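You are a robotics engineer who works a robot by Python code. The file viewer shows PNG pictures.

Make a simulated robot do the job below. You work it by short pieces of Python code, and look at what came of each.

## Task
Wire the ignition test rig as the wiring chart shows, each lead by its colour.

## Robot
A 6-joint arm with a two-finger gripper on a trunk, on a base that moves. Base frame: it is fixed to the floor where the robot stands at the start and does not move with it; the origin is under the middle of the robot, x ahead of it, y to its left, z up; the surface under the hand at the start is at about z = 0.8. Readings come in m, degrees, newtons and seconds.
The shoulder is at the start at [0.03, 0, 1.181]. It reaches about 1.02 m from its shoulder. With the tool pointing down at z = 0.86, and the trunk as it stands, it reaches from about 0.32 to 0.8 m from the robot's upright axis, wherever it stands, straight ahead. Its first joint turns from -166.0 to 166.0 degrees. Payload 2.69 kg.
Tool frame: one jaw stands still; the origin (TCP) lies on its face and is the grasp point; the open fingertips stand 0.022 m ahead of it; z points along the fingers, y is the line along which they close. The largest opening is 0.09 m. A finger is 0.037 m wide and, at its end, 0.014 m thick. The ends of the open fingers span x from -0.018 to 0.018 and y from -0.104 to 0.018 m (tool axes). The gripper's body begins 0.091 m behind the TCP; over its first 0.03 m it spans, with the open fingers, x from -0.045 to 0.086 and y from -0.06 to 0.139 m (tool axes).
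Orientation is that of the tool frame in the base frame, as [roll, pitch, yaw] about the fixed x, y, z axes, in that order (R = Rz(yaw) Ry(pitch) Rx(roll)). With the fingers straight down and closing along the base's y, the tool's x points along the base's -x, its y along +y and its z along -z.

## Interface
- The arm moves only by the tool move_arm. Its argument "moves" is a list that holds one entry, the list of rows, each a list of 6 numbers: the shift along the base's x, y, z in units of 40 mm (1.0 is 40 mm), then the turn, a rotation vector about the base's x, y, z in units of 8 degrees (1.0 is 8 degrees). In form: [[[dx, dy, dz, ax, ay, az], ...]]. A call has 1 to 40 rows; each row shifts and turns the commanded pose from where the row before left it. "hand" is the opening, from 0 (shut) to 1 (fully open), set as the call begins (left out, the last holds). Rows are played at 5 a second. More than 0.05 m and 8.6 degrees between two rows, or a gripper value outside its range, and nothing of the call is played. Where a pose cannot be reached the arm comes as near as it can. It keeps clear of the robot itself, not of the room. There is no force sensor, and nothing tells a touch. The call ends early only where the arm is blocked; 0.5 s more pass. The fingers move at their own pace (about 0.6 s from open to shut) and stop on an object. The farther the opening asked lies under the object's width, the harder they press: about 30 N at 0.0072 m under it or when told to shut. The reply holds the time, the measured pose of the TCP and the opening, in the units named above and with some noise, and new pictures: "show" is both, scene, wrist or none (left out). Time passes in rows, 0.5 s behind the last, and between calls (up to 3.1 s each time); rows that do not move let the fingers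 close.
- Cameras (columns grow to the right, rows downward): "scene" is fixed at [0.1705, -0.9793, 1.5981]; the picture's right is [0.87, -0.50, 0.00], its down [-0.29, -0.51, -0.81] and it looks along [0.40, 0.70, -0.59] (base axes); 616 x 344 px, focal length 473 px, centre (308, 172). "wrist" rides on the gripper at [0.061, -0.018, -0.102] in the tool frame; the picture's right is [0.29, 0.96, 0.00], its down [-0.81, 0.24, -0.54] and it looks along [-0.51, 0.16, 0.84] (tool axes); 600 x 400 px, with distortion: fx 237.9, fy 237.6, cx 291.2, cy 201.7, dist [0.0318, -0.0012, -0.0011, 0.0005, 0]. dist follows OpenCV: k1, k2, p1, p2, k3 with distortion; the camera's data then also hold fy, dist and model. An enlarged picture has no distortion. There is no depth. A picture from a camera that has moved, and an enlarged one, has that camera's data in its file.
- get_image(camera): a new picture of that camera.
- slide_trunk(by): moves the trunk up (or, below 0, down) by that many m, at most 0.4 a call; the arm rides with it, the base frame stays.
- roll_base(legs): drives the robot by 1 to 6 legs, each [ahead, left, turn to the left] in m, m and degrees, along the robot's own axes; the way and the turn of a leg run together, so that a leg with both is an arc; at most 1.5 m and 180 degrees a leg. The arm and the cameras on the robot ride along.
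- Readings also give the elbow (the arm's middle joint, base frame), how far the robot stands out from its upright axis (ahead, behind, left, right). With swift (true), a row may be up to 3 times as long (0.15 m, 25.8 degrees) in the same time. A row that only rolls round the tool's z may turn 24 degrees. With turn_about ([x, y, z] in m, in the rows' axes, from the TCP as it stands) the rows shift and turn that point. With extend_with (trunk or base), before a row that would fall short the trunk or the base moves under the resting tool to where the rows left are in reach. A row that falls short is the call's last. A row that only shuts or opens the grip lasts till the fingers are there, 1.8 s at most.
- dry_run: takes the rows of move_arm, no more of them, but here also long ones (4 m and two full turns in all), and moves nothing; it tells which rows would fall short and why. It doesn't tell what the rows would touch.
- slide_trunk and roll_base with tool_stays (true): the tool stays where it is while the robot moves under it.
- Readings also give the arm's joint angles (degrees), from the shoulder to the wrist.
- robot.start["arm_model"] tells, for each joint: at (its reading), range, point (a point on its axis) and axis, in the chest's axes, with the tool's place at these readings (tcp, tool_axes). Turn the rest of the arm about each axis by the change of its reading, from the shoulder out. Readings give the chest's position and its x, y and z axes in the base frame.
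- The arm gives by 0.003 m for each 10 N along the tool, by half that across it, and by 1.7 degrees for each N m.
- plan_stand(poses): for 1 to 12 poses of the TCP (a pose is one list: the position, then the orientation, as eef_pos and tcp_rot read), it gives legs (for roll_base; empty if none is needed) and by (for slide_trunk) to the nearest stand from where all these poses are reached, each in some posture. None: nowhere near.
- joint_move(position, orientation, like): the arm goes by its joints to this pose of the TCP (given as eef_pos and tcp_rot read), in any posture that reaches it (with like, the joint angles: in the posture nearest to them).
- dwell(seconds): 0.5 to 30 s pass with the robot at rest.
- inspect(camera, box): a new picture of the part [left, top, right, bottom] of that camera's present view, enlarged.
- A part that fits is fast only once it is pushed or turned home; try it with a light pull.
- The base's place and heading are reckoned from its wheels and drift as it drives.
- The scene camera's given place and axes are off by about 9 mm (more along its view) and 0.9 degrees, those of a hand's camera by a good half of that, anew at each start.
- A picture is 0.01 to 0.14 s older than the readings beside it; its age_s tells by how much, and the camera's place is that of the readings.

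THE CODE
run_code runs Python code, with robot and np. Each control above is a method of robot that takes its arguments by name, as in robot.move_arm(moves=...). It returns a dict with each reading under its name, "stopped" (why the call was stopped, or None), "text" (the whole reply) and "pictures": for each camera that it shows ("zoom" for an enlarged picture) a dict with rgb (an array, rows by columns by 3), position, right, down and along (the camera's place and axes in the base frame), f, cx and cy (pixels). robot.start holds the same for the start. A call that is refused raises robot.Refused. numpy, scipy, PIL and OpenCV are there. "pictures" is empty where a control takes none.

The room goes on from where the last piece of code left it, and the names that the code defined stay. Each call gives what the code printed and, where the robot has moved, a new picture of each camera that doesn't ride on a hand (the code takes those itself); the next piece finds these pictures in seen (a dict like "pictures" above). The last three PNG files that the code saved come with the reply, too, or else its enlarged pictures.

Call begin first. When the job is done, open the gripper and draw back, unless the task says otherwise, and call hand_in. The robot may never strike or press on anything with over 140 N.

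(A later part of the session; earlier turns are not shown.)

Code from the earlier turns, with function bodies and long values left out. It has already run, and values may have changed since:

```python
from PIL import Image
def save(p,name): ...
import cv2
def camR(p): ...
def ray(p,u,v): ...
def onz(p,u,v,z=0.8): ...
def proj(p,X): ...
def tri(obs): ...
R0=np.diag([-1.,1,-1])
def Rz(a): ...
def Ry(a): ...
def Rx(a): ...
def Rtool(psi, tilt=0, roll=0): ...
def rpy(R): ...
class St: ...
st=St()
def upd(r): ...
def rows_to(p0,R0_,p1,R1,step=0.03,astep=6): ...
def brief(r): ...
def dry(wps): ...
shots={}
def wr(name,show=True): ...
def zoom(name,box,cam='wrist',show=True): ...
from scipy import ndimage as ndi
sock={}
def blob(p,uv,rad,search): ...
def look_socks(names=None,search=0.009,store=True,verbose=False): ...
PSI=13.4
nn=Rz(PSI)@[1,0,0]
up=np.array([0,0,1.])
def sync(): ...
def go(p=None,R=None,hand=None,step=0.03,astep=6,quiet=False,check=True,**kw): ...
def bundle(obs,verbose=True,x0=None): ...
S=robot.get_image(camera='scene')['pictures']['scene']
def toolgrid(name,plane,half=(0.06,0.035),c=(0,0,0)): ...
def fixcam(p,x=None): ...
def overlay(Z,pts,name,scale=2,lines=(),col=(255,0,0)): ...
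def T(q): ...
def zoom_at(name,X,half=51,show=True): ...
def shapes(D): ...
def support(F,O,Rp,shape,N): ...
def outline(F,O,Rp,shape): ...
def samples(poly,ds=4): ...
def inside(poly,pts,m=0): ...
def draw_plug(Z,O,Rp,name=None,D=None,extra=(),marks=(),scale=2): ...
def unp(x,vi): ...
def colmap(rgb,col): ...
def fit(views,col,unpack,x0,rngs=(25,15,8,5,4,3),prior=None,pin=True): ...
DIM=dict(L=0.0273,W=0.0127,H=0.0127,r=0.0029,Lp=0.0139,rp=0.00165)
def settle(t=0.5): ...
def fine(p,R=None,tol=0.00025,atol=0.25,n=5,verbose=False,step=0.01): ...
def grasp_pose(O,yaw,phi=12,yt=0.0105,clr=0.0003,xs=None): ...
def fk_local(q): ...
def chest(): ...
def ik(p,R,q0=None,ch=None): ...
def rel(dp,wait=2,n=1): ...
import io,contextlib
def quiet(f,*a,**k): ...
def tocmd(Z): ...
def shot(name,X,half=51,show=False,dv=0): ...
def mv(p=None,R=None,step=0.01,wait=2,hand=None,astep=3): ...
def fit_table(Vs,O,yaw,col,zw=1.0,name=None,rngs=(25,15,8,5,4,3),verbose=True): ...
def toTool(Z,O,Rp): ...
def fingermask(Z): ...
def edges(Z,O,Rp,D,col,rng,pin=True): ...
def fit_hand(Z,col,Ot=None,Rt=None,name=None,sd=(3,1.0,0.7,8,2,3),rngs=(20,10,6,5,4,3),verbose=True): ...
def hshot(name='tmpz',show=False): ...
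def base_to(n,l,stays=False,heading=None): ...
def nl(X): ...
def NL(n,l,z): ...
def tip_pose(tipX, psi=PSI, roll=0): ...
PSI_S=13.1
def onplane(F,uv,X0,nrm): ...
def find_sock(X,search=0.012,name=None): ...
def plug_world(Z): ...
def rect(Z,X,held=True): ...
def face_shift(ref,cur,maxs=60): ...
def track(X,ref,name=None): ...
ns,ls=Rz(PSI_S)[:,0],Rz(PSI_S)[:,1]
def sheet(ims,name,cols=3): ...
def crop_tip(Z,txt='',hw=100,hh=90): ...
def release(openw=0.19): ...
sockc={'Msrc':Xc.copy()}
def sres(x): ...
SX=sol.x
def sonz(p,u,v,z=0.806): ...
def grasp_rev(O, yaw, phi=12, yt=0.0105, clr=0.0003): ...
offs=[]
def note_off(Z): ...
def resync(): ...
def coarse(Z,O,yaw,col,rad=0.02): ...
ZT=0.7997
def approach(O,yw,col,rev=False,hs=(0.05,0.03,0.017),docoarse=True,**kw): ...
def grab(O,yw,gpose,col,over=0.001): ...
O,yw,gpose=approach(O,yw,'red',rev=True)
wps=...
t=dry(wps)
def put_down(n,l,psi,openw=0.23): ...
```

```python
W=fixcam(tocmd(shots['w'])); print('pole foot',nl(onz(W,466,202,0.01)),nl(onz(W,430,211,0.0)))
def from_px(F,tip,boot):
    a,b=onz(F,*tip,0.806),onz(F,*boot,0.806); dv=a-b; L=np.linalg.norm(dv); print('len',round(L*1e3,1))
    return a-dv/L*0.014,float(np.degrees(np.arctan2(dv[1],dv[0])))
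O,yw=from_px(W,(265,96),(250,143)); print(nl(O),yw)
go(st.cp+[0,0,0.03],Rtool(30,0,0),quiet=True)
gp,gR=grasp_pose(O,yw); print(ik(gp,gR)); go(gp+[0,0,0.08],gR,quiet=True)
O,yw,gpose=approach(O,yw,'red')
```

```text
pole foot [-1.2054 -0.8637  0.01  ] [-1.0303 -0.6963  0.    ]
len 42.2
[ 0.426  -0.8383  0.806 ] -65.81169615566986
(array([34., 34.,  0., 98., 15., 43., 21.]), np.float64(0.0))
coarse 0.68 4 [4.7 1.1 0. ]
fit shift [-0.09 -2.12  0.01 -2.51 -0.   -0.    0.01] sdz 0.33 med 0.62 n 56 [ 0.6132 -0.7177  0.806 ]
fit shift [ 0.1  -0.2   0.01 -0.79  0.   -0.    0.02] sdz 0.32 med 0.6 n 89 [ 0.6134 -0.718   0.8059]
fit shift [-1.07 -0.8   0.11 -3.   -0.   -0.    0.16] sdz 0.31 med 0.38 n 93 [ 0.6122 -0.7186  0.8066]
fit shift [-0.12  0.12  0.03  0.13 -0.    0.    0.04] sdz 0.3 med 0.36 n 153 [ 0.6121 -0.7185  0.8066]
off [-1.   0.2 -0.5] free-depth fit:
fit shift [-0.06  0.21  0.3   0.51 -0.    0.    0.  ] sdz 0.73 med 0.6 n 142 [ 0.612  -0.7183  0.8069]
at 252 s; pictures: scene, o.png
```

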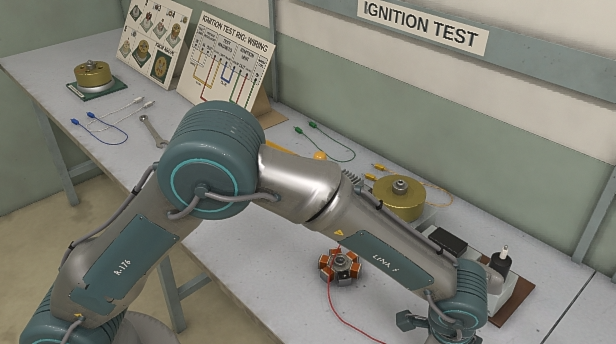

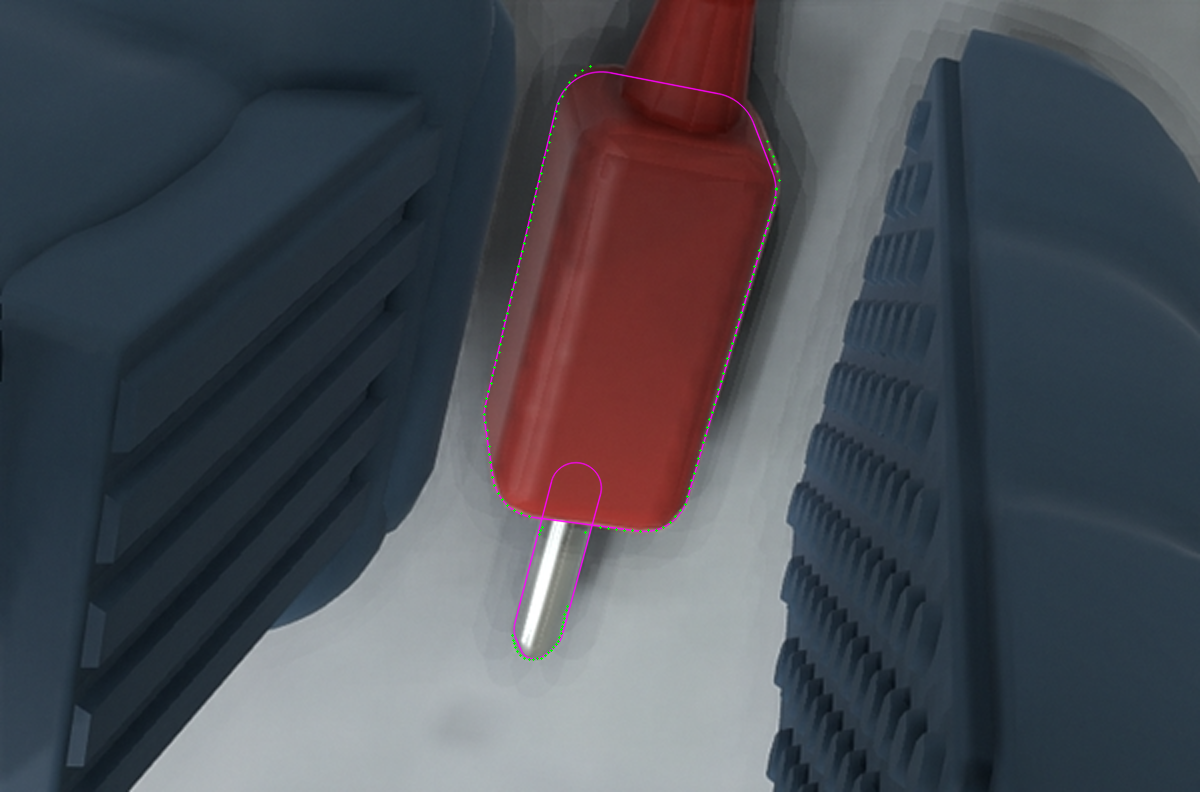

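```python
grab(O,yw,gpose,'red'); assert 0.010<st.w<0.0135
Ot,Rt=fit_hand(hshot(),'red')
ZS=0.8452
I=St()
def aim(name,col,roll=0,X0=None,first=True):
    global Ot,Rt
    I.name=name; I.col=col; I.roll=roll
    X=(sock[name]+ODO if X0 is None else X0).copy()
    if first:
        p,R=tip_pose(X-0.04*ns+0.03*up,PSI_S,roll); go(p,R,step=0.02,astep=5,quiet=True)
    resync()
    for k,(dn,dz) in enumerate([(-0.04,0.02),(-0.028,0.008),(-0.015,0.0)]):
        p,R=tip_pose(X+dn*ns+dz*up,PSI_S,roll); mv(p,R,wait=3)
        Z,uv=find_sock(X,search=0.014 if k==0 else 0.006,name='o'); off=note_off(Z)
        if uv is None: raise RuntimeError('socket not found')
        X=onz(fixcam(Z),*uv,ZS-off[2]); print(name,nl(X),(off*1e3).round(1))
    I.X=X; I.ref=rect(Z,X); I.d=np.zeros(3); I.Zref=Z; I.uv=uv
    Image.fromarray(I.ref[2]).save('o1.png')
    for g in(-0.008,-0.005):
        step_to(g); I.d=I.sh[0]*ls*0.9+I.sh[1]*up*0.6
    step_to(-0.0045); mirror_view()
def step_to(g,step=0.004,verbose=True):
    p,R=tip_pose(I.X+I.d+g*ns,PSI_S,I.roll); e=mv(p,R,step=step)
    O_=st.cp+st.R@Ot
    Z=shot('tmpz',O_+0.012*ns,51); cur=rect(Z,I.X); sh,q=face_shift(I.ref,cur,90); I.Z=Z; I.sh=sh; I.q=q; I.g=g; note_off(Z)
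    F=fixcam(Z); v=I.X-F['position']; I.tan=(v@ns)/-v[2]; I.depth=g-(sh[1]-I.d[2])*I.tan
    I.lag=-(offs[-1]@ns)
    if verbose: print('g %.1f'%(g*1e3),'off',(np.array([offs[-1]@ns,offs[-1]@ls,offs[-1][2]])*1e3).round(1),'lat err %.1f'%((sh[0]-I.d@ls)*1e3),'depth %.1f'%(I.depth*1e3),'q %.2f'%q,st.w)
    return Z
def mirror_view(name='o'):
    Z=I.Z; F=fixcam(Z); O_,R_=plug_world(Z); Xa=I.X+I.sh[0]*ls+I.sh[1]*up; tip=O_+R_[:,0]*DIM['Lp']
    sc=4; c=proj(F,Xa); x0,y0=int(c[0]-100),int(c[1]-90)
    a=cv2.getRectSubPix(np.array(Z['rgb']),(200,180),(x0+99.5,y0+89.5)).astype(float); g=a.mean(2); lo,hi=np.percentile(g,[12,99.5])
    a=np.clip((a-lo*0.85)/(hi-lo*0.85)*255,0,255).astype(np.uint8); a=cv2.resize(a,None,fx=sc,fy=sc,interpolation=cv2.INTER_CUBIC)
    f=lambda P:((np.array(P)-[x0,y0]+0.5)*sc-0.5)
    cv2.polylines(a,[(f(outline(F,O_,R_,shapes(DIM)[1]))*16).astype(np.int32)],True,(255,0,255),1,cv2.LINE_AA,4)
    cv2.drawMarker(a,tuple(int(x) for x in f(c)),(0,255,255),cv2.MARKER_CROSS,14,1)
    dray=(Xa-F['position']); dray=dray/-dray[2]
    for k in range(-3,4):   # k: socket lower than believed by k mm
        Xk=Xa+dray*k*1e-3; m=tip+2*((Xk-tip)@ns)*ns-0.0004*ns; A,B=f(proj(F,m+0.0028*ls)),f(proj(F,m+(0.0045 if k==0 else 0.0036)*ls)); C,Dd=f(proj(F,m-0.0028*ls)),f(proj(F,m-(0.0045 if k==0 else 0.0036)*ls))
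        for P,Q in((A,B),(C,Dd)): cv2.line(a,tuple(int(x) for x in P),tuple(int(x) for x in Q),(255,255,0),1,cv2.LINE_AA)
        cv2.putText(a,str(k),(int(B[0])+6,int(B[1])+6),cv2.FONT_HERSHEY_SIMPLEX,0.5,(255,255,0),1,cv2.LINE_AA)
    Image.fromarray(a).save(name+'.png')
ODO=sockc['Msrc']-sock['Msrc']+np.array([0,-0.002,-0.002]); ODO[2]=0; print(ODO)
go(st.cp+[0,0,0.07],quiet=True,step=0.02)
go(NL(0.48,-0.77,0.91),Rtool(-25,0,0),step=0.02,astep=5,quiet=True)
aim('Isrc','red')
```

```text
fit shift [-0.85  0.05 -0.04  0.53 -0.    0.   -0.06] sdz 0.29 med 0.74 n 158 [ 0.6112 -0.7185  0.8065]
down err [-1.  -0.8 -0.1] apparent shift [-0.4 -0.8 -0.1] tool [-24.1  -9.7  12.9]
grip 0.0117 0.0117
in hand O [-24.67  -8.16  13.19] tip [-38.57  -8.28  12.95] rot [-1.5 -0.9 -0.7] sd [0.4  0.06 0.55 1.28 0.63 0.3 ] med 0.16 172
[0.0005 0.001  0.    ]
Isrc [ 0.602  -0.717   0.8435] [-1.  -0.2  1.7]
Isrc [ 0.6015 -0.7173  0.8445] [-0.8 -0.6  0.7]
Isrc [ 0.6015 -0.7176  0.8448] [-0.5 -0.8  0.4]
g -8.0 off [-0.4 -0.3  0.7] lat err 0.3 depth -8.3 q 0.99 0.0117
g -5.0 off [-0.2  0.4  0.6] lat err -0.3 depth -4.6 q 0.99 0.0117
g -4.5 off [-0.6  0.4  0.5] lat err 0.0 depth -4.8 q 0.99 0.0117
at 269 s; pictures: scene, o2.png, o1.png, o.png
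```

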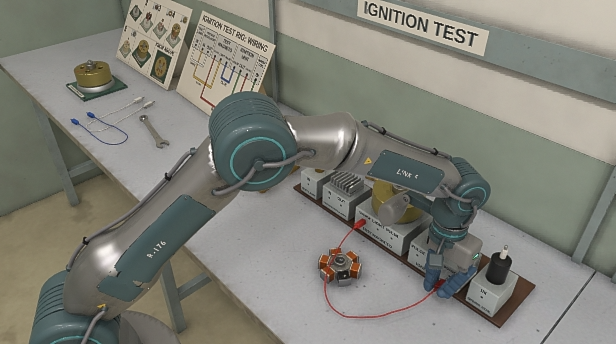

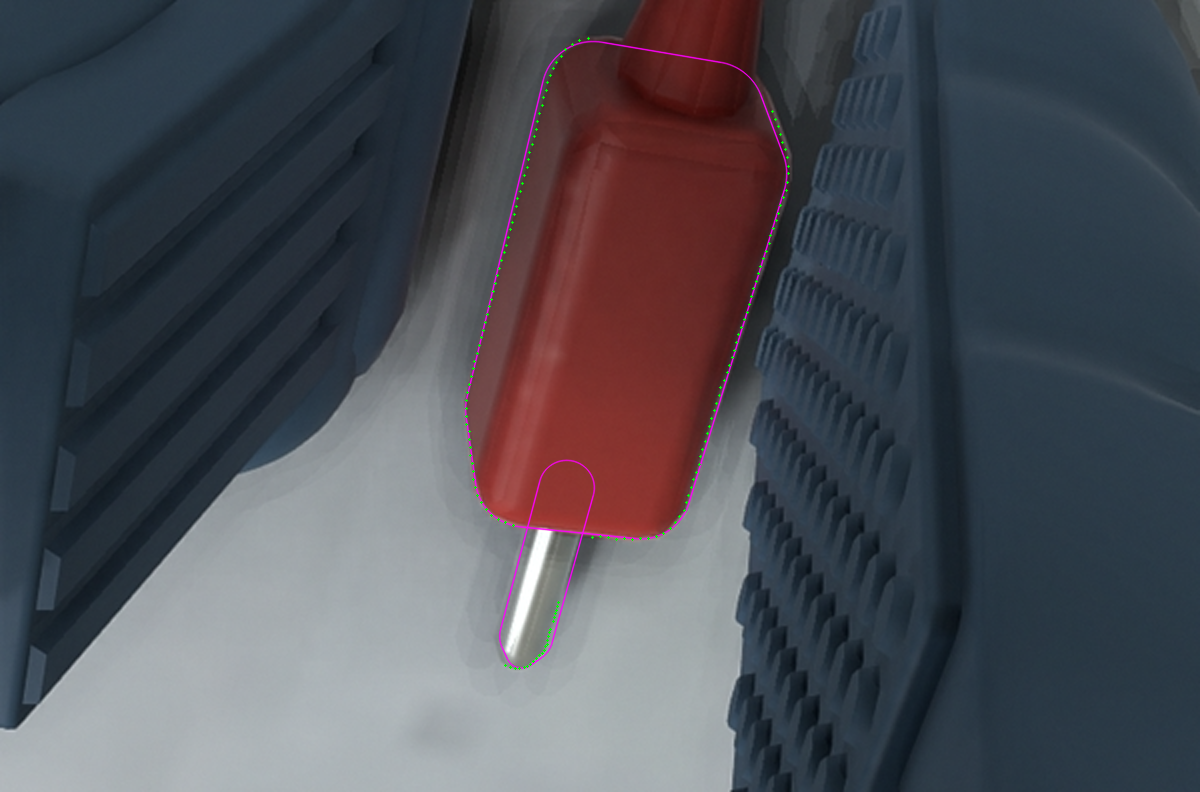

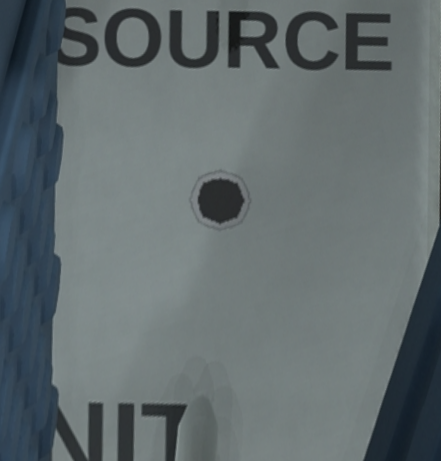

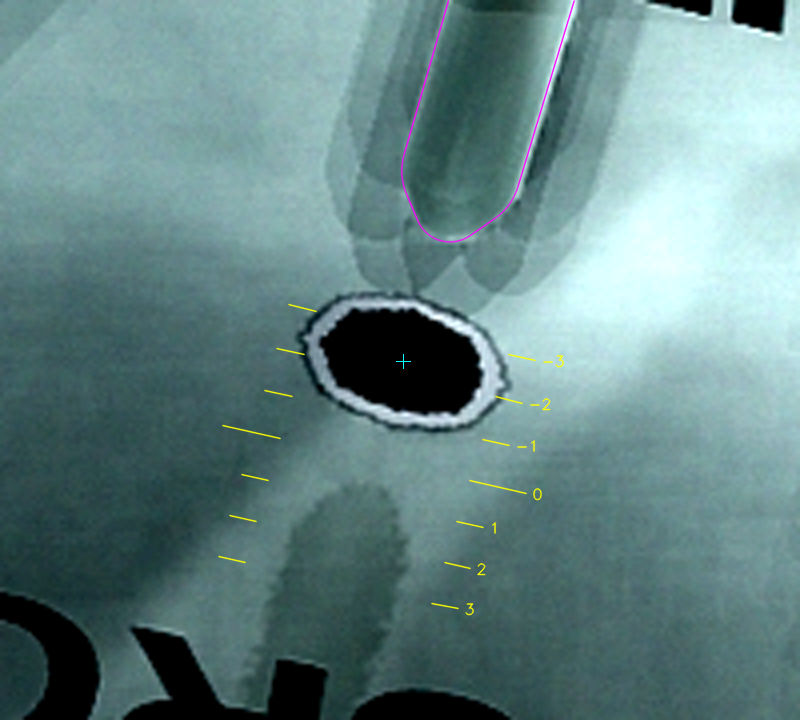

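```python
def adjust(k):
    # socket is k mm lower (and so farther) than believed
    F=fixcam(I.Zref); d=I.X-F['position']; I.X=I.X+d/-d[2]*k*1e-3; I.ref=rect(I.Zref,I.X)
def enter(gs=(-0.002,0,0.0015,0.003)):
    ims=[]
    for g in gs:
        Z=step_to(g); ims.append(crop_tip(Z,'%.1f'%(g*1e3),70,70))
        if g<0: I.d=I.d+(I.sh[0]-I.d@ls)*0.6*ls
        if g-I.depth>0.002: print('lagging'); break
    sheet(ims,'o',4)
def push(gs=(0.006,0.009,0.012,0.014,0.016,0.018,0.0195)):
    ims=[]
    for g in gs:
        Z=step_to(g,step=0.002); ims.append(crop_tip(Z,'%.1f'%(g*1e3),70,70))
        if g-I.depth>0.0062: print('lag limit'); break
    sheet(ims,'o',4)
enter()
```

```text
g -2.0 off [ 0.6 -0.1  0.4] lat err 0.2 depth -1.5 q 0.98 0.0117
g 0.0 off [-0.1  0.5  1. ] lat err -0.3 depth 0.1 q 0.96 0.0117
g 1.5 off [ 0.   0.5 -0.2] lat err -0.1 depth 1.5 q 0.96 0.0117
g 3.0 off [0.  0.4 0.4] lat err 0.1 depth 3.1 q 0.94 0.0117
at 273 s; pictures: scene, o.png
```

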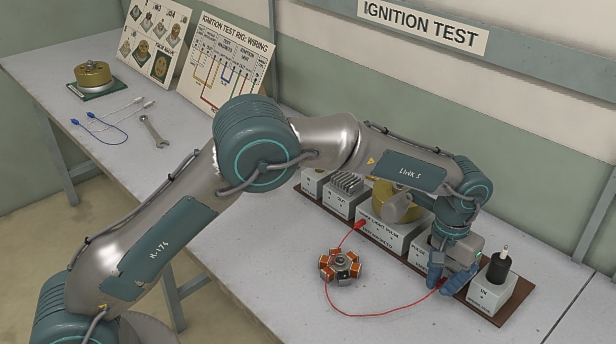

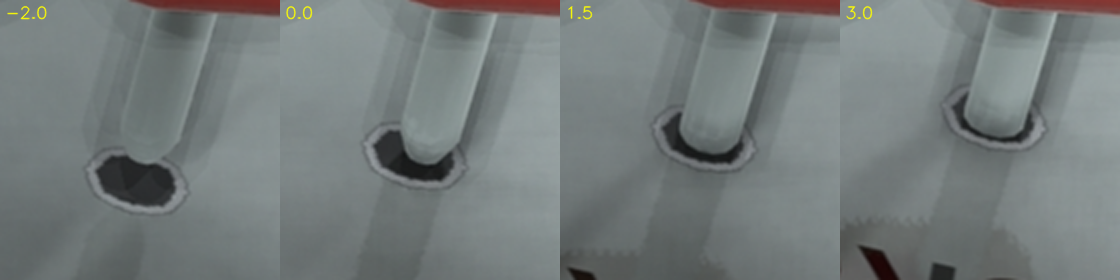

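```python
push()
```

```text
g 6.0 off [-1.2 -0.   0.1] lat err 0.4 depth 5.5 q 0.87 0.0117
g 9.0 off [-1.3  0.3  0.6] lat err 0.4 depth 8.2 q 0.92 0.0117
g 12.0 off [-3.4 -0.4  0.7] lat err 0.4 depth 9.8 q 0.91 0.0117
g 14.0 off [-4.1 -0.4  0.5] lat err 0.4 depth 11.1 q 0.89 0.0117
g 16.0 off [-2.   0.4 -0.5] lat err 0.4 depth 14.1 q 0.80 0.0117
g 18.0 off [-3.6  0.4 -0.4] lat err 0.3 depth 14.8 q 0.66 0.0117
g 19.5 off [-5.3  0.1 -1. ] lat err -7.9 depth 14.0 q 0.52 0.0117
at 278 s; pictures: scene, o.png
```

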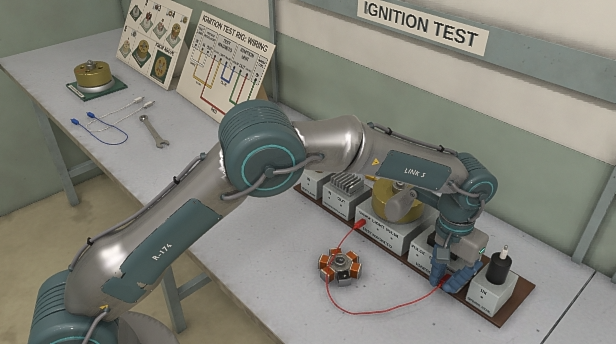

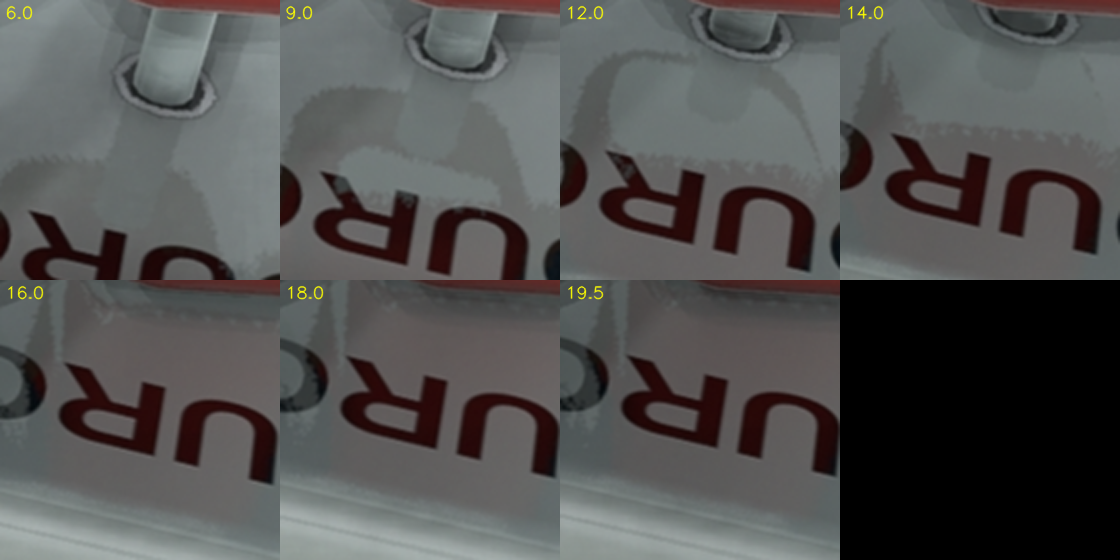

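```python
def pull_test(home):
    ims=[]
    for g in(home,home-0.002,home+0.003,home+0.0005):
        Z=step_to(g,step=0.002); ims.append(crop_tip(Z,'%.1f'%(g*1e3),70,70))
    sheet(ims,'o',4)
pull_test(0.0145)
sockc['Isrc']=I.X+I.d
release(); go(st.cp+[0,0,0.08]-0.06*nn,hand=0.6,quiet=True); wr('w')
```

```text
g 14.5 off [-0.7  0.2 -0.5] lat err 0.3 depth 14.2 q 0.82 0.0117
g 12.5 off [ 1.2  0.4 -0.1] lat err 0.4 depth 13.9 q 0.79 0.0117
g 17.5 off [-2.9 -0.1  0. ] lat err 0.4 depth 14.8 q 0.69 0.0117
g 15.0 off [-0.8  0.6 -0.2] lat err 0.3 depth 14.3 q 0.80 0.0117
at 288 s; pictures: scene, o.png, w.png
```

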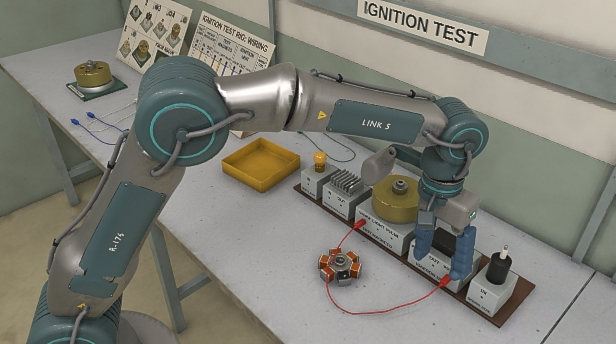

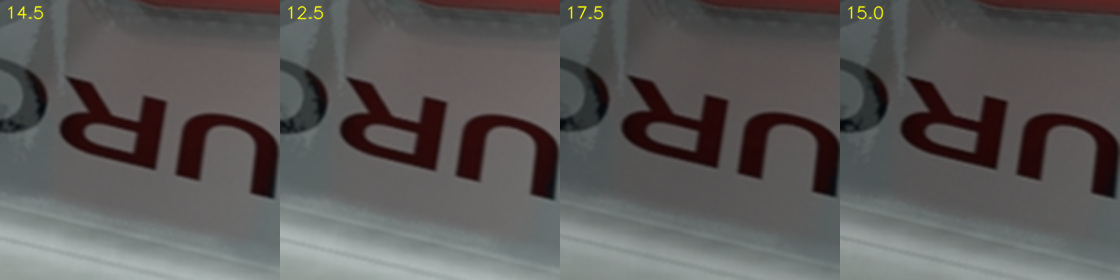

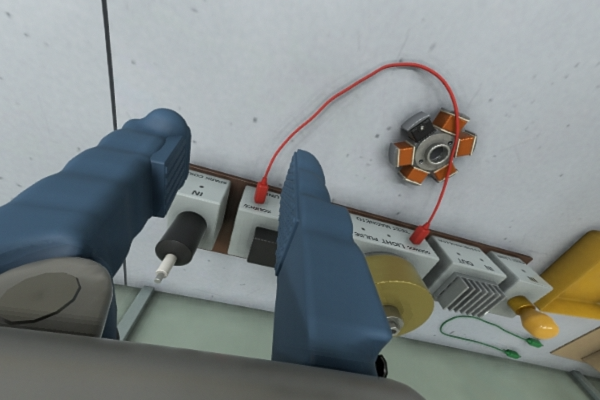

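```python
go(NL(0.50,-0.45,1.10),Rtool(PSI,0,0),hand=1.0,quiet=True)
base_to(0.03,-0.15,heading=PSI)
print(st.r['text'])
go(NL(0.60,-0.12,1.10),Rtool(PSI,20,0),quiet=True); settle(); tocmd(wr('v1'))
go(NL(0.60,-0.20,1.25),Rtool(PSI,65,0),quiet=True); settle(); tocmd(wr('v2'))
```

```text
None [0.0396, -0.143, 13.1] [0.5388 0.048  1.101 ] [179.9, 0.0, -153.1] [-8.0, 12.4, 0.0, 85.4, 0.1, 82.1, -5.7]
t: 294.4
eef_pos: [0.5388, 0.048, 1.101]
tcp_rot: [179.9, 0.0, -153.1]
grip_width: 0.0896
joint angles: [-8.0, 12.4, 0.0, 85.4, 0.1, 82.1, -5.7]
elbow: [0.1847, -0.0895, 1.3544]
trunk travel left (down, up): [-0.032, 0.508]
robot x, y, heading: [0.0396, -0.143, 13.1]
stands out: [0.578, 0.27, 0.27, 0.27]
chest position: [0.041, -0.1396, 0.9631]
chest axes: [[0.9736, 0.2281, -0.0025], [-0.2281, 0.9736, -0.0003], [0.0024, 0.0009, 1.0]]
at 300 s; pictures: scene, v1.png, v2.png
```

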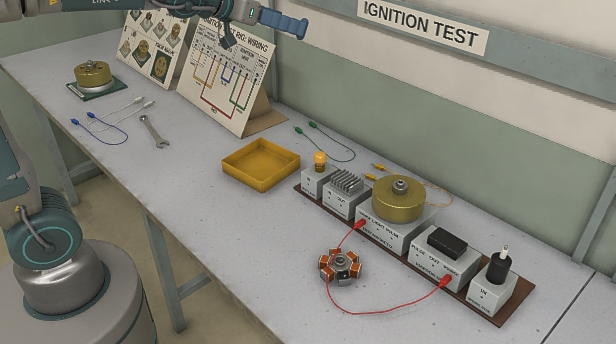

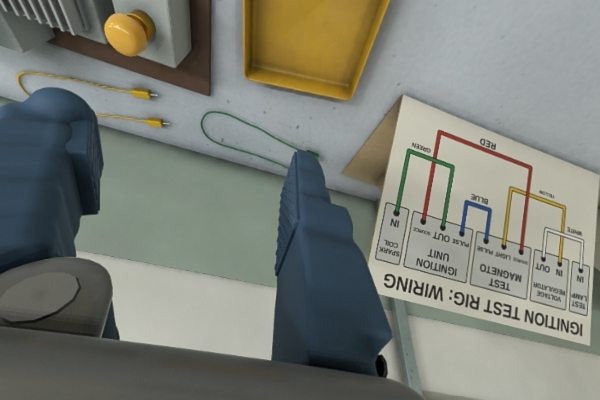

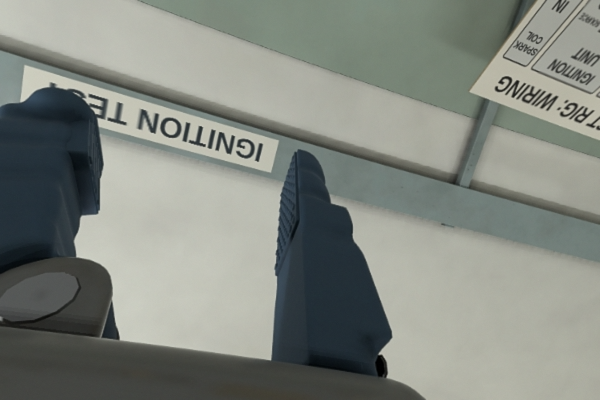

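```python
v1,v2=fixcam(shots['v1']),fixcam(shots['v2']); Sf=fixcam(S,SX)
X,e=tri([(v2,278,140),(Sf,357,18)]); print('sign corner',nl(X),e)
X,e=tri([(v2,23,65),(Sf,484,56)]); print('sign corner R',nl(X),e)
print('back edge',nl(onz(v1,150,137,0.8)),nl(onz(v1,250,166,0.8)),nl(onz(v1,360,197,0.8)))
print('chart',nl(onz(v1,403,95,0.8)),nl(onz(v1,342,173,0.8)))
X,e=tri([(v1,377,294),(v2,470,92)]); print('chart top corner',nl(X),e)
go(NL(0.58,0.0,1.12),Rtool(PSI,20,0),quiet=True); settle(); W=tocmd(wr('v3'))
go(NL(0.50,0.16,1.10),Rtool(PSI,35,0),quiet=True,hand=1.0); settle(); W=tocmd(wr('v4',False))
Z=zoom('tmpz',[290,60,590,300],show=False); Image.fromarray(Z['rgb'][::-1,::-1]).save('o.png')
go(NL(0.58,-0.05,1.12),Rtool(PSI,20,0),quiet=True)
```

```text
sign corner [ 0.8706 -0.202   1.1889] [array([-0.2845, -2.51  ]), array([-0.1801, -1.5946])]
sign corner R [ 0.8744 -0.5566  1.1907] [array([-0.5151, -1.2893]), array([ 0.1671, -0.7253])]
back edge [ 0.8891 -0.3679  0.8   ] [ 0.8955 -0.1593  0.8   ] [0.9024 0.1141 0.8   ]
chart [0.6544 0.0534 0.8   ] [0.8434 0.0389 0.8   ]
chart top corner [0.8403 0.0786 1.0498] [array([-3.9496, -3.1342]), array([2.7194, 3.4175])]
at 307 s; pictures: scene, v3.png, o.png
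```

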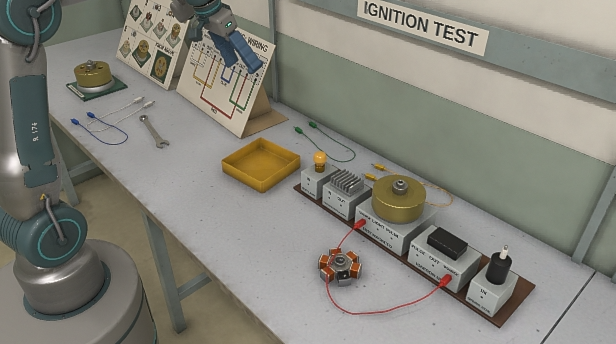

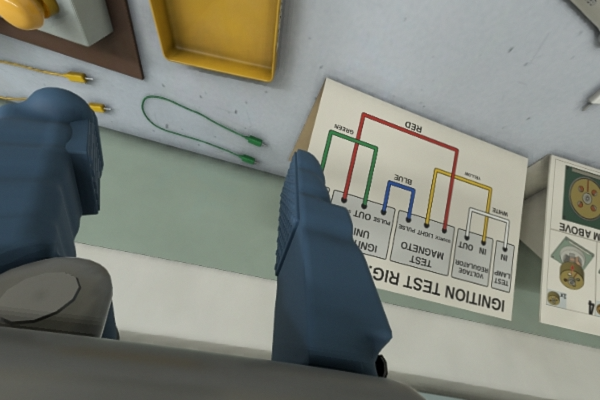

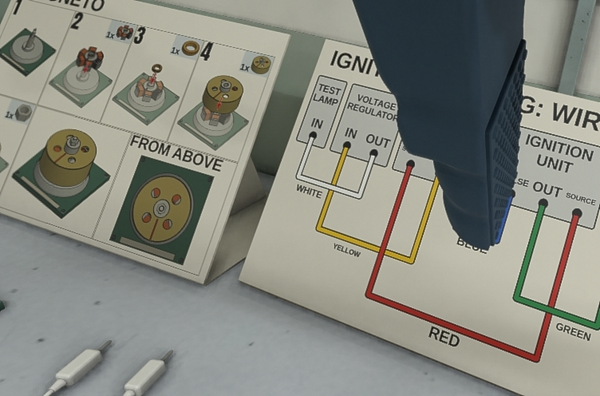

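```python
def tri_line(obs_):
    A=[];b=[]
    for F,u,v in obs_:
        o,d=ray(F,u,v); o2=np.array([o@nn,o[2]]); d2=np.array([d@nn,d[2]]); m=np.array([-d2[1],d2[0]])/np.linalg.norm(d2); A.append(m); b.append(m@o2)
    x=np.linalg.lstsq(np.array(A),np.array(b),rcond=None)[0]; return x,np.array(A)@x-b
def vedge(p,u,v0,v1):
    g=ndi.gaussian_filter(np.asarray(p['rgb']).astype(float).mean(2),1)[v0:v1,u]; return v0+np.abs(np.diff(g)).argmax()+0.5
v3=fixcam(shots['v3']); Sn=fixcam(seen['scene'],SX)
o_=[(v1,200,vedge(v1,200,255,300)),(v2,260,vedge(v2,260,25,75)),(v3,200,vedge(v3,200,250,300)),(Sn,400,vedge(Sn,400,60,120))]
print([x[1:] for x in o_],tri_line(o_))
O,yw=from_px(v3,(268,145),(243,137)); print(nl(O),yw)
O2_,y2_=from_px(v3,(261,162),(239,156)); print(nl(O2_),y2_)
c,C=chest()
for phi in(12,8):
    gp,gR=grasp_pose(O,yw,phi)
    for dn in(0,0.03,0.045):
        for dz in(0,0.08): print(phi,dn,dz,ik(gp,gR,q0=[0,50,0,50,0,80,-90],ch=(c+dn*nn+[0,0,dz],C)))
```

```text
[(200, np.float64(273.5)), (260, np.float64(46.5)), (200, np.float64(265.5)), (400, np.float64(79.5))] (array([0.8965, 1.0539]), array([ 0.0002, -0.0022,  0.0011,  0.0009]))
len 53.0
[ 0.8131 -0.0262  0.806 ] 100.80769041366318
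len 49.9
[ 0.866  -0.0322  0.806 ] 103.03432222226573
12 0 0 (array([ -7.,  78.,   0.,  12.,   2.,  98., -81.]), np.float64(38.7))
12 0 0.08 (array([ -7.,  84.,   0.,  12.,   2.,  93., -81.]), np.float64(34.5))
12 0.03 0 (array([ -7.,  78.,   0.,  12.,   2., 101., -81.]), np.float64(15.1))
12 0.03 0.08 (array([ -7.,  84.,   0.,  12.,   2.,  95., -81.]), np.float64(11.0))
12 0.045 0 (array([ -7.,  78.,   0.,  12.,   2., 102., -80.]), np.float64(3.3))
12 0.045 0.08 (array([ -7.,  81.,   0.,  17.,   2.,  94., -81.]), np.float64(0.0))
8 0 0 (array([ -7.,  78.,   0.,  12.,   1.,  96., -81.]), np.float64(24.9))
8 0 0.08 (array([ -7.,  83.,   0.,  12.,   1.,  91., -81.]), np.float64(20.6))
8 0.03 0 (array([ -7.,  78.,   0.,  12.,   1.,  99., -80.]), np.float64(1.5))
8 0.03 0.08 (array([ -7.,  78.,   0.,  23.,   1.,  87., -81.]), np.float64(0.0))
8 0.045 0 (array([ -7.,  67.,   0.,  32.,   1.,  88., -81.]), np.float64(0.0))
8 0.045 0.08 (array([ -7.,  71.,   0.,  37.,   1.,  80., -81.]), np.float64(0.0))
at 307 s; pictures: none, as the robot has not moved
```

```python
P=np.array([0.56,-0.30,1.08]); v=P+[0,0,0.1]-Sf['position']; hd=np.degrees(np.arctan2(-v[1],-v[0]))%360; print(hd)
go(P,Rtool(PSI,0,0),quiet=True,hand=0.13); go(P,Rtool(90,0,0),quiet=True); go(P,Rtool(min(hd-90,148),0,0),quiet=True); settle()
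def boxview(name,pts,lines):
    uv=proj(Sf,T([0,0.06,-0.08])); Z=zoom('tmpz',[uv[0]-130,max(uv[1]-75,0),uv[0]+130,max(uv[1]-75,0)+150],cam='scene',show=False); F=fixcam(Z,SX)
    a=cv2.resize(np.array(Z['rgb']),None,fx=1.5,fy=1.5,interpolation=cv2.INTER_CUBIC); f=lambda q: tuple(int(x) for x in (proj(F,T(q))+.5)*1.5)
    for A,B in lines: cv2.line(a,f(A),f(B),(255,0,0),1,cv2.LINE_AA)
    Image.fromarray(a).save(name+'.png')
boxview('o',[],[([x,0.125,-0.08],[x,0.125,-0.17]) for x in(-0.045,-0.03,0,0.03)]+[([-0.045,0.125,z],[0.045,0.125,z]) for z in(-0.091,-0.15)]+[([-0.018,0,0.022],[0.018,0,0.022])])
go(P,Rtool(hd-180,0,0),quiet=True); settle(); print(st.r['stands out'])
boxview('o2',[],[([0,y,-0.08],[0,y,-0.3]) for y in(-0.06,-0.04,0.04,0.10,0.139)]+[([0,-0.06,z],[0,0.139,z]) for z in(-0.091,-0.15)]+[([0,0,0.022],[0,0,0])])
print('seam',nl(sonz(S,597,272,0.8)),nl(sonz(S,543,343,0.8)))
```

```text
240.19467086137655
[0.531, 0.27, 0.27, 0.353]
seam [ 0.8854 -0.9171  0.8   ] [ 0.629  -0.9134  0.8   ]
at 321 s; pictures: scene, o.png, o2.png
```

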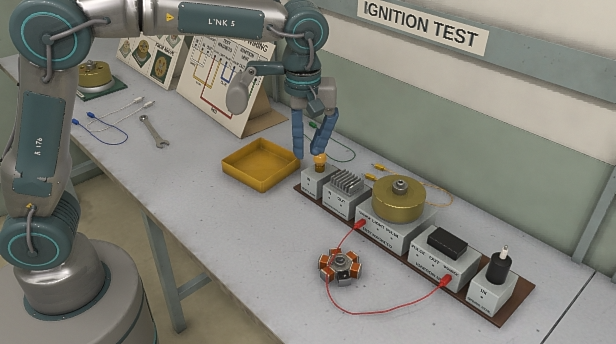

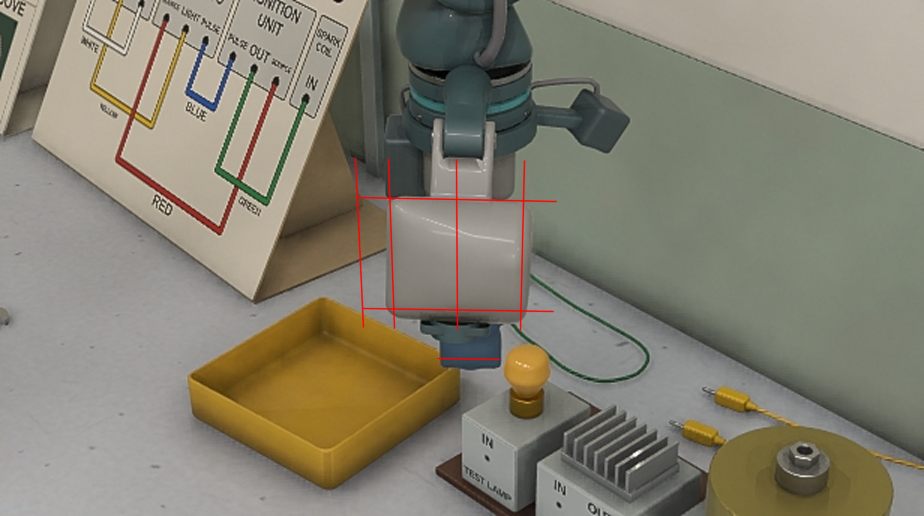

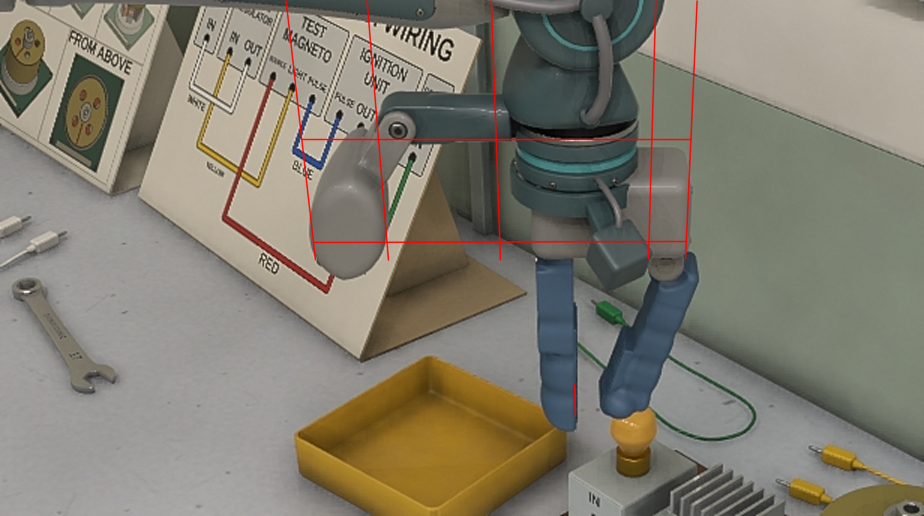

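```python
X,e=tri([(fixcam(shots['a1']),116,231),(fixcam(shots['a2']),244,241),(fixcam(shots['a3']),243,258)]); print('nut',nl(X),e)
for k,uv in(('a1',(140,162)),('a2',(250,180)),('a3',(238,191))): print(k,[nl(onz(fixcam(shots[k]),*uv,z)) for z in(0.88,0.92)])
Og,ywg=O.copy(),yw
go(NL(0.55,-0.10,1.02),Rtool(101,0,0),hand=0.21,quiet=True)
r=upd(robot.slide_trunk(by=0.08,tool_stays=True)); sync()
base_to(0.06,-0.09,stays=True)
def ahead():
    x,y,h=st.r['robot x, y, heading']; return round(np.array([x,y,0])@nn+st.r['stands out'][0],3)
gp,gR=grasp_pose(Og,ywg,phi=4,yt=0.0092); print(ik(gp,gR))
go(gp+[0,0,0.06]-0.04*nn,gR,step=0.02); print('ahead',ahead(),nl(st.p))
resync(); Z=shot('q1',Og,80); draw_plug(Z,Og,Rz(ywg),'o',scale=1); wr('w')
```

```text
nut [ 0.6771 -0.532   0.9356] [array([-1.8936,  1.7206]), array([ 0.8281, -0.7314]), array([ 0.0415, -0.9944])]
a1 [array([ 0.6063, -0.5183,  0.88  ]), array([ 0.5653, -0.4933,  0.92  ])]
a2 [array([ 0.6117, -0.5442,  0.88  ]), array([ 0.5578, -0.5428,  0.92  ])]
a3 [array([ 0.6092, -0.5334,  0.88  ]), array([ 0.5367, -0.5335,  0.92  ])]
None [0.0784, -0.0746, 13.2] [0.5567 0.0299 1.0186] [180.0, 0.1, -79.2] [1.2, 12.0, 0.0, 111.2, 0.1, 56.7, -88.8]
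(array([ -3.,  63.,   0.,  53.,   0.,  68., -85.]), np.float64(0.0))
t 333.2 p [0.7577, 0.1291, 0.8794] rot [175.9, -0.2, -79.4] w 0.0194 j [-3.4, 51.4, 0.0, 66.8, 0.2, 65.6, -84.1] stop None
   err mm [ 2.5  1.  -2.5] deg [-0.2  0.1 -0.2]
ahead 0.836 [ 0.767  -0.05    0.8794]
at 334 s; pictures: scene, o.png, w.png
```

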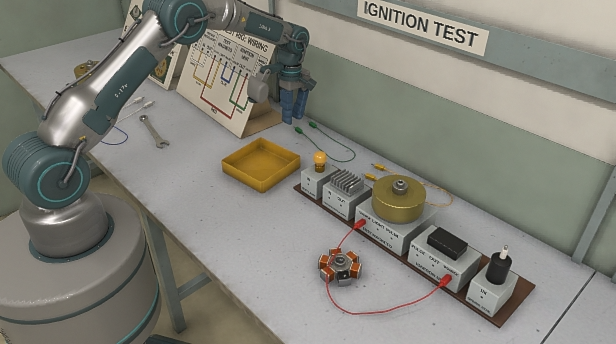

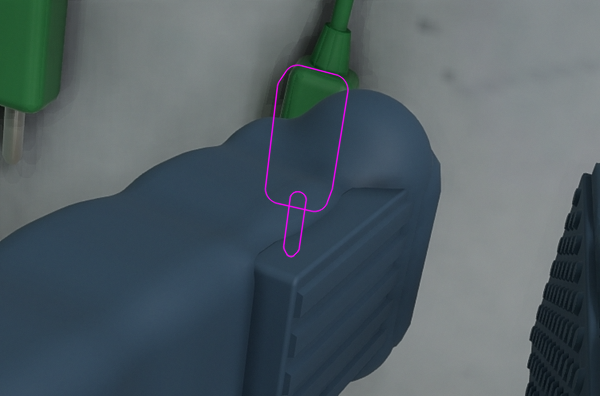

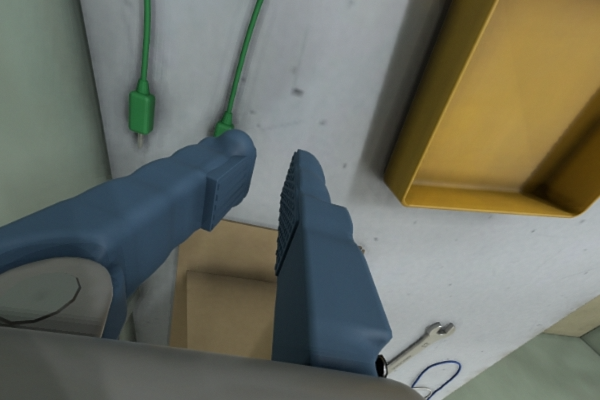

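```python
gp,gR=grasp_pose(Og,ywg,phi=7,yt=0.0096)
mv(gp+[0,0,0.045]-0.012*nn,gR); print('ahead',ahead())
O,yw,gpose=approach(Og,ywg,'green',hs=(0.03,0.017),phi=7,yt=0.0096); print('ahead',ahead(),nl(O),yw)
```

```text
ahead 0.869
coarse 0.05 4 [  0.1 -16.9   0. ]
fit shift [0.56 3.27 0.   4.02 0.   0.01 0.  ] sdz 0.33 med 0.85 n 27 [0.7977 0.1493 0.806 ]
fit shift [ 0.45 -0.26 -0.01  0.12  0.   -0.   -0.02] sdz 0.33 med 1.07 n 41 [0.798  0.1493 0.8055]
fit shift [-1.5   1.76 -0.03 -0.93 -0.    0.   -0.05] sdz 0.33 med 1.16 n 31 [0.7964 0.1512 0.8051]
off [ 0.4 -0.1  0.8] free-depth fit:
fit shift [ -3.71   5.11 -12.88  -1.58  -0.01   0.01  -0.02] sdz 2.14 med 1.27 n 28 [0.7927 0.1563 0.7922]
ahead 0.884 [ 0.8097 -0.0375  0.8051] 108.01608270976946
at 337 s; pictures: scene, o.png
```

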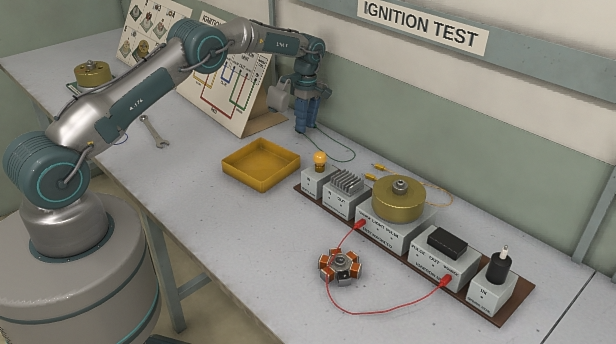

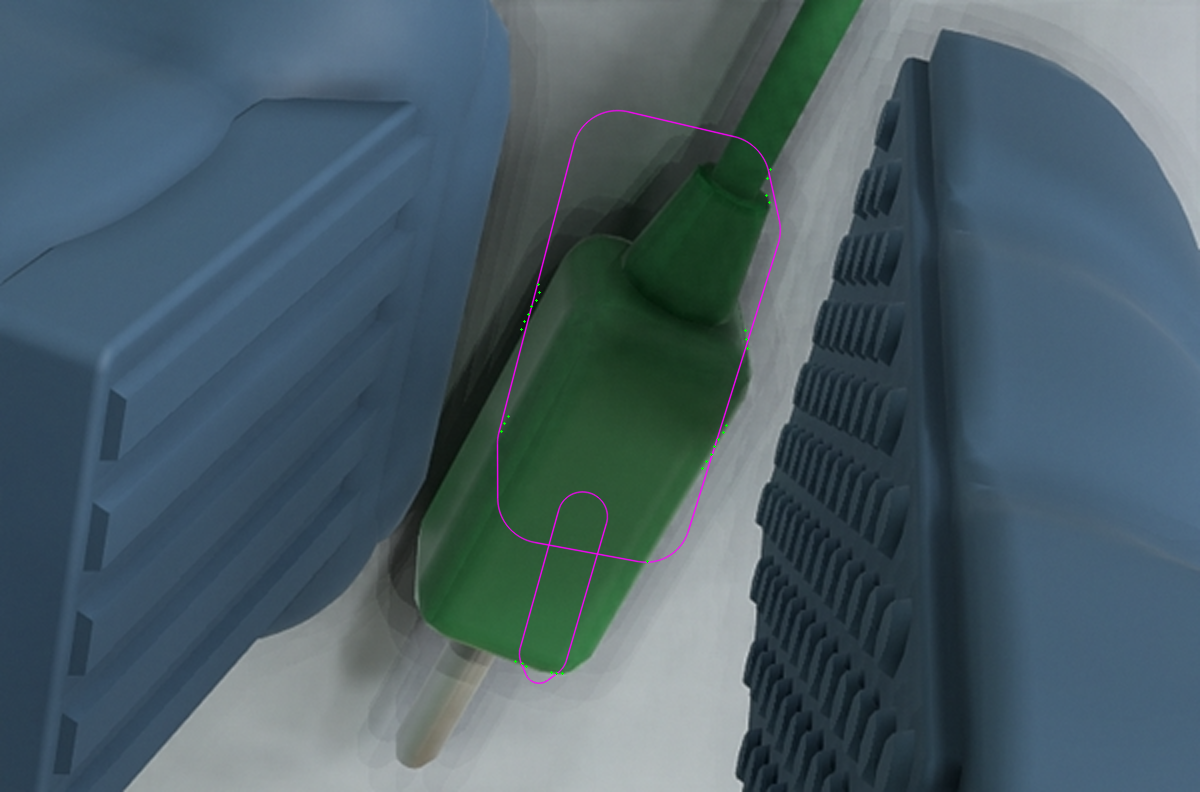

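```python
Z=shots['tmpz']; O,yw=from_px(fixcam(Z),(207,381),(368,93)); O,yw=fit_table(Z,O,yw,'green',3); print(nl(O),yw)
_coarse=coarse
def coarse(Z,O,yaw,col,rad=0.02):
    buf=io.StringIO()
    with contextlib.redirect_stdout(buf): r=_coarse(Z,O,yaw,col,rad)
    print(buf.getvalue().strip())
    if float(buf.getvalue().split()[1])<0.6: draw_plug(Z,r[0],Rz(r[1]),'o',scale=1); raise RuntimeError('poor coarse fit')
    return r
O,yw,gpose=approach(O,yw,'green',hs=(0.018,),docoarse=False,phi=7,yt=0.0096); print('ahead',ahead(),nl(O),yw)
```

```text
len 49.3
fit shift [0.34 0.05 0.19 1.01 0.   0.   0.27] sdz 0.3 med 0.69 n 132 [0.7978 0.1604 0.8065]
[ 0.8133 -0.0289  0.8065] 96.99496858891166
fit shift [ 0.07  1.07  0.12 -1.09  0.    0.    0.17] sdz 0.31 med 0.55 n 108 [0.7979 0.1615 0.8063]
fit shift [-0.05 -0.44 -0.02  1.76 -0.   -0.   -0.03] sdz 0.32 med 0.68 n 113 [0.7979 0.1609 0.8066]
off [ 0.2 -0.2 -0.6] free-depth fit:
fit shift [ 0.94 -1.62  2.73 -1.49  0.   -0.    0.  ] sdz 0.64 med 0.32 n 131 [0.7989 0.1592 0.8093]
ahead 0.881 [ 0.8135 -0.0284  0.8066] 97.66651868859053
at 340 s; pictures: scene, o.png
```

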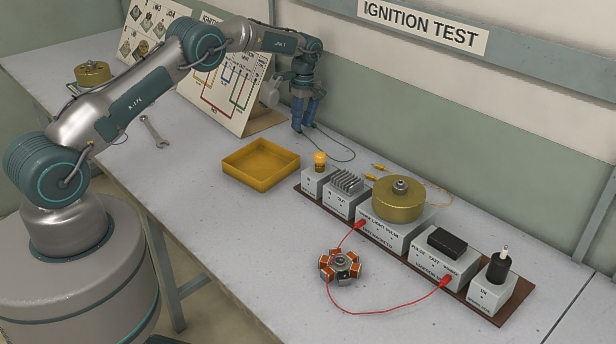

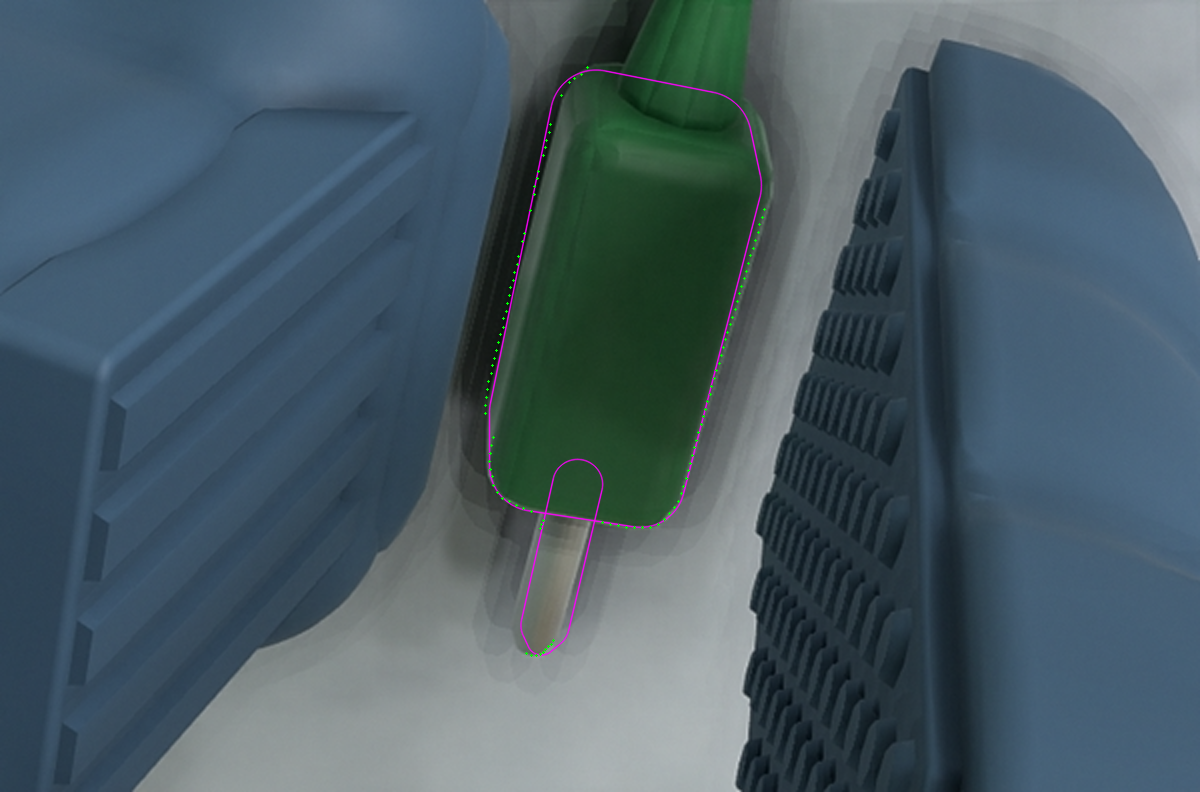

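```python
grab(O,yw,gpose,'green')
R7=R0.T@Rx(-7)
Ot,Rt=fit_hand(hshot(),'green',np.array([-0.025,-0.0075,0.0142]),R7)
settle(5); print(st.w); Ot,Rt=fit_hand(hshot(),'green',np.array([-0.025,-0.0075,0.0142]),R7,name='o')
```

```text
fit shift [ 1.52 -0.61  0.17 -1.8   0.   -0.    0.24] sdz 0.28 med 0.52 n 156 [0.7994 0.1602 0.807 ]
down err [-0.2 -0.3  0.8] apparent shift [-0.8 -1.4  0.4] tool [-23.7  -9.9  13.3]
grip 0.0113 0.0113
in hand O [-25.1   -7.35  14.44] tip [-38.99  -7.41  14.31] rot [ 3.3 -0.5 -0.3] sd [0.43 0.07 0.56 1.24 0.66 0.28] med 0.26 151
0.0113
in hand O [-25.08  -7.39  14.42] tip [-38.98  -7.5   14.27] rot [ 3.5 -0.5 -0.5] sd [0.43 0.07 0.57 1.23 0.67 0.29] med 0.3 148
at 350 s; pictures: scene, o2.png, o.png
```

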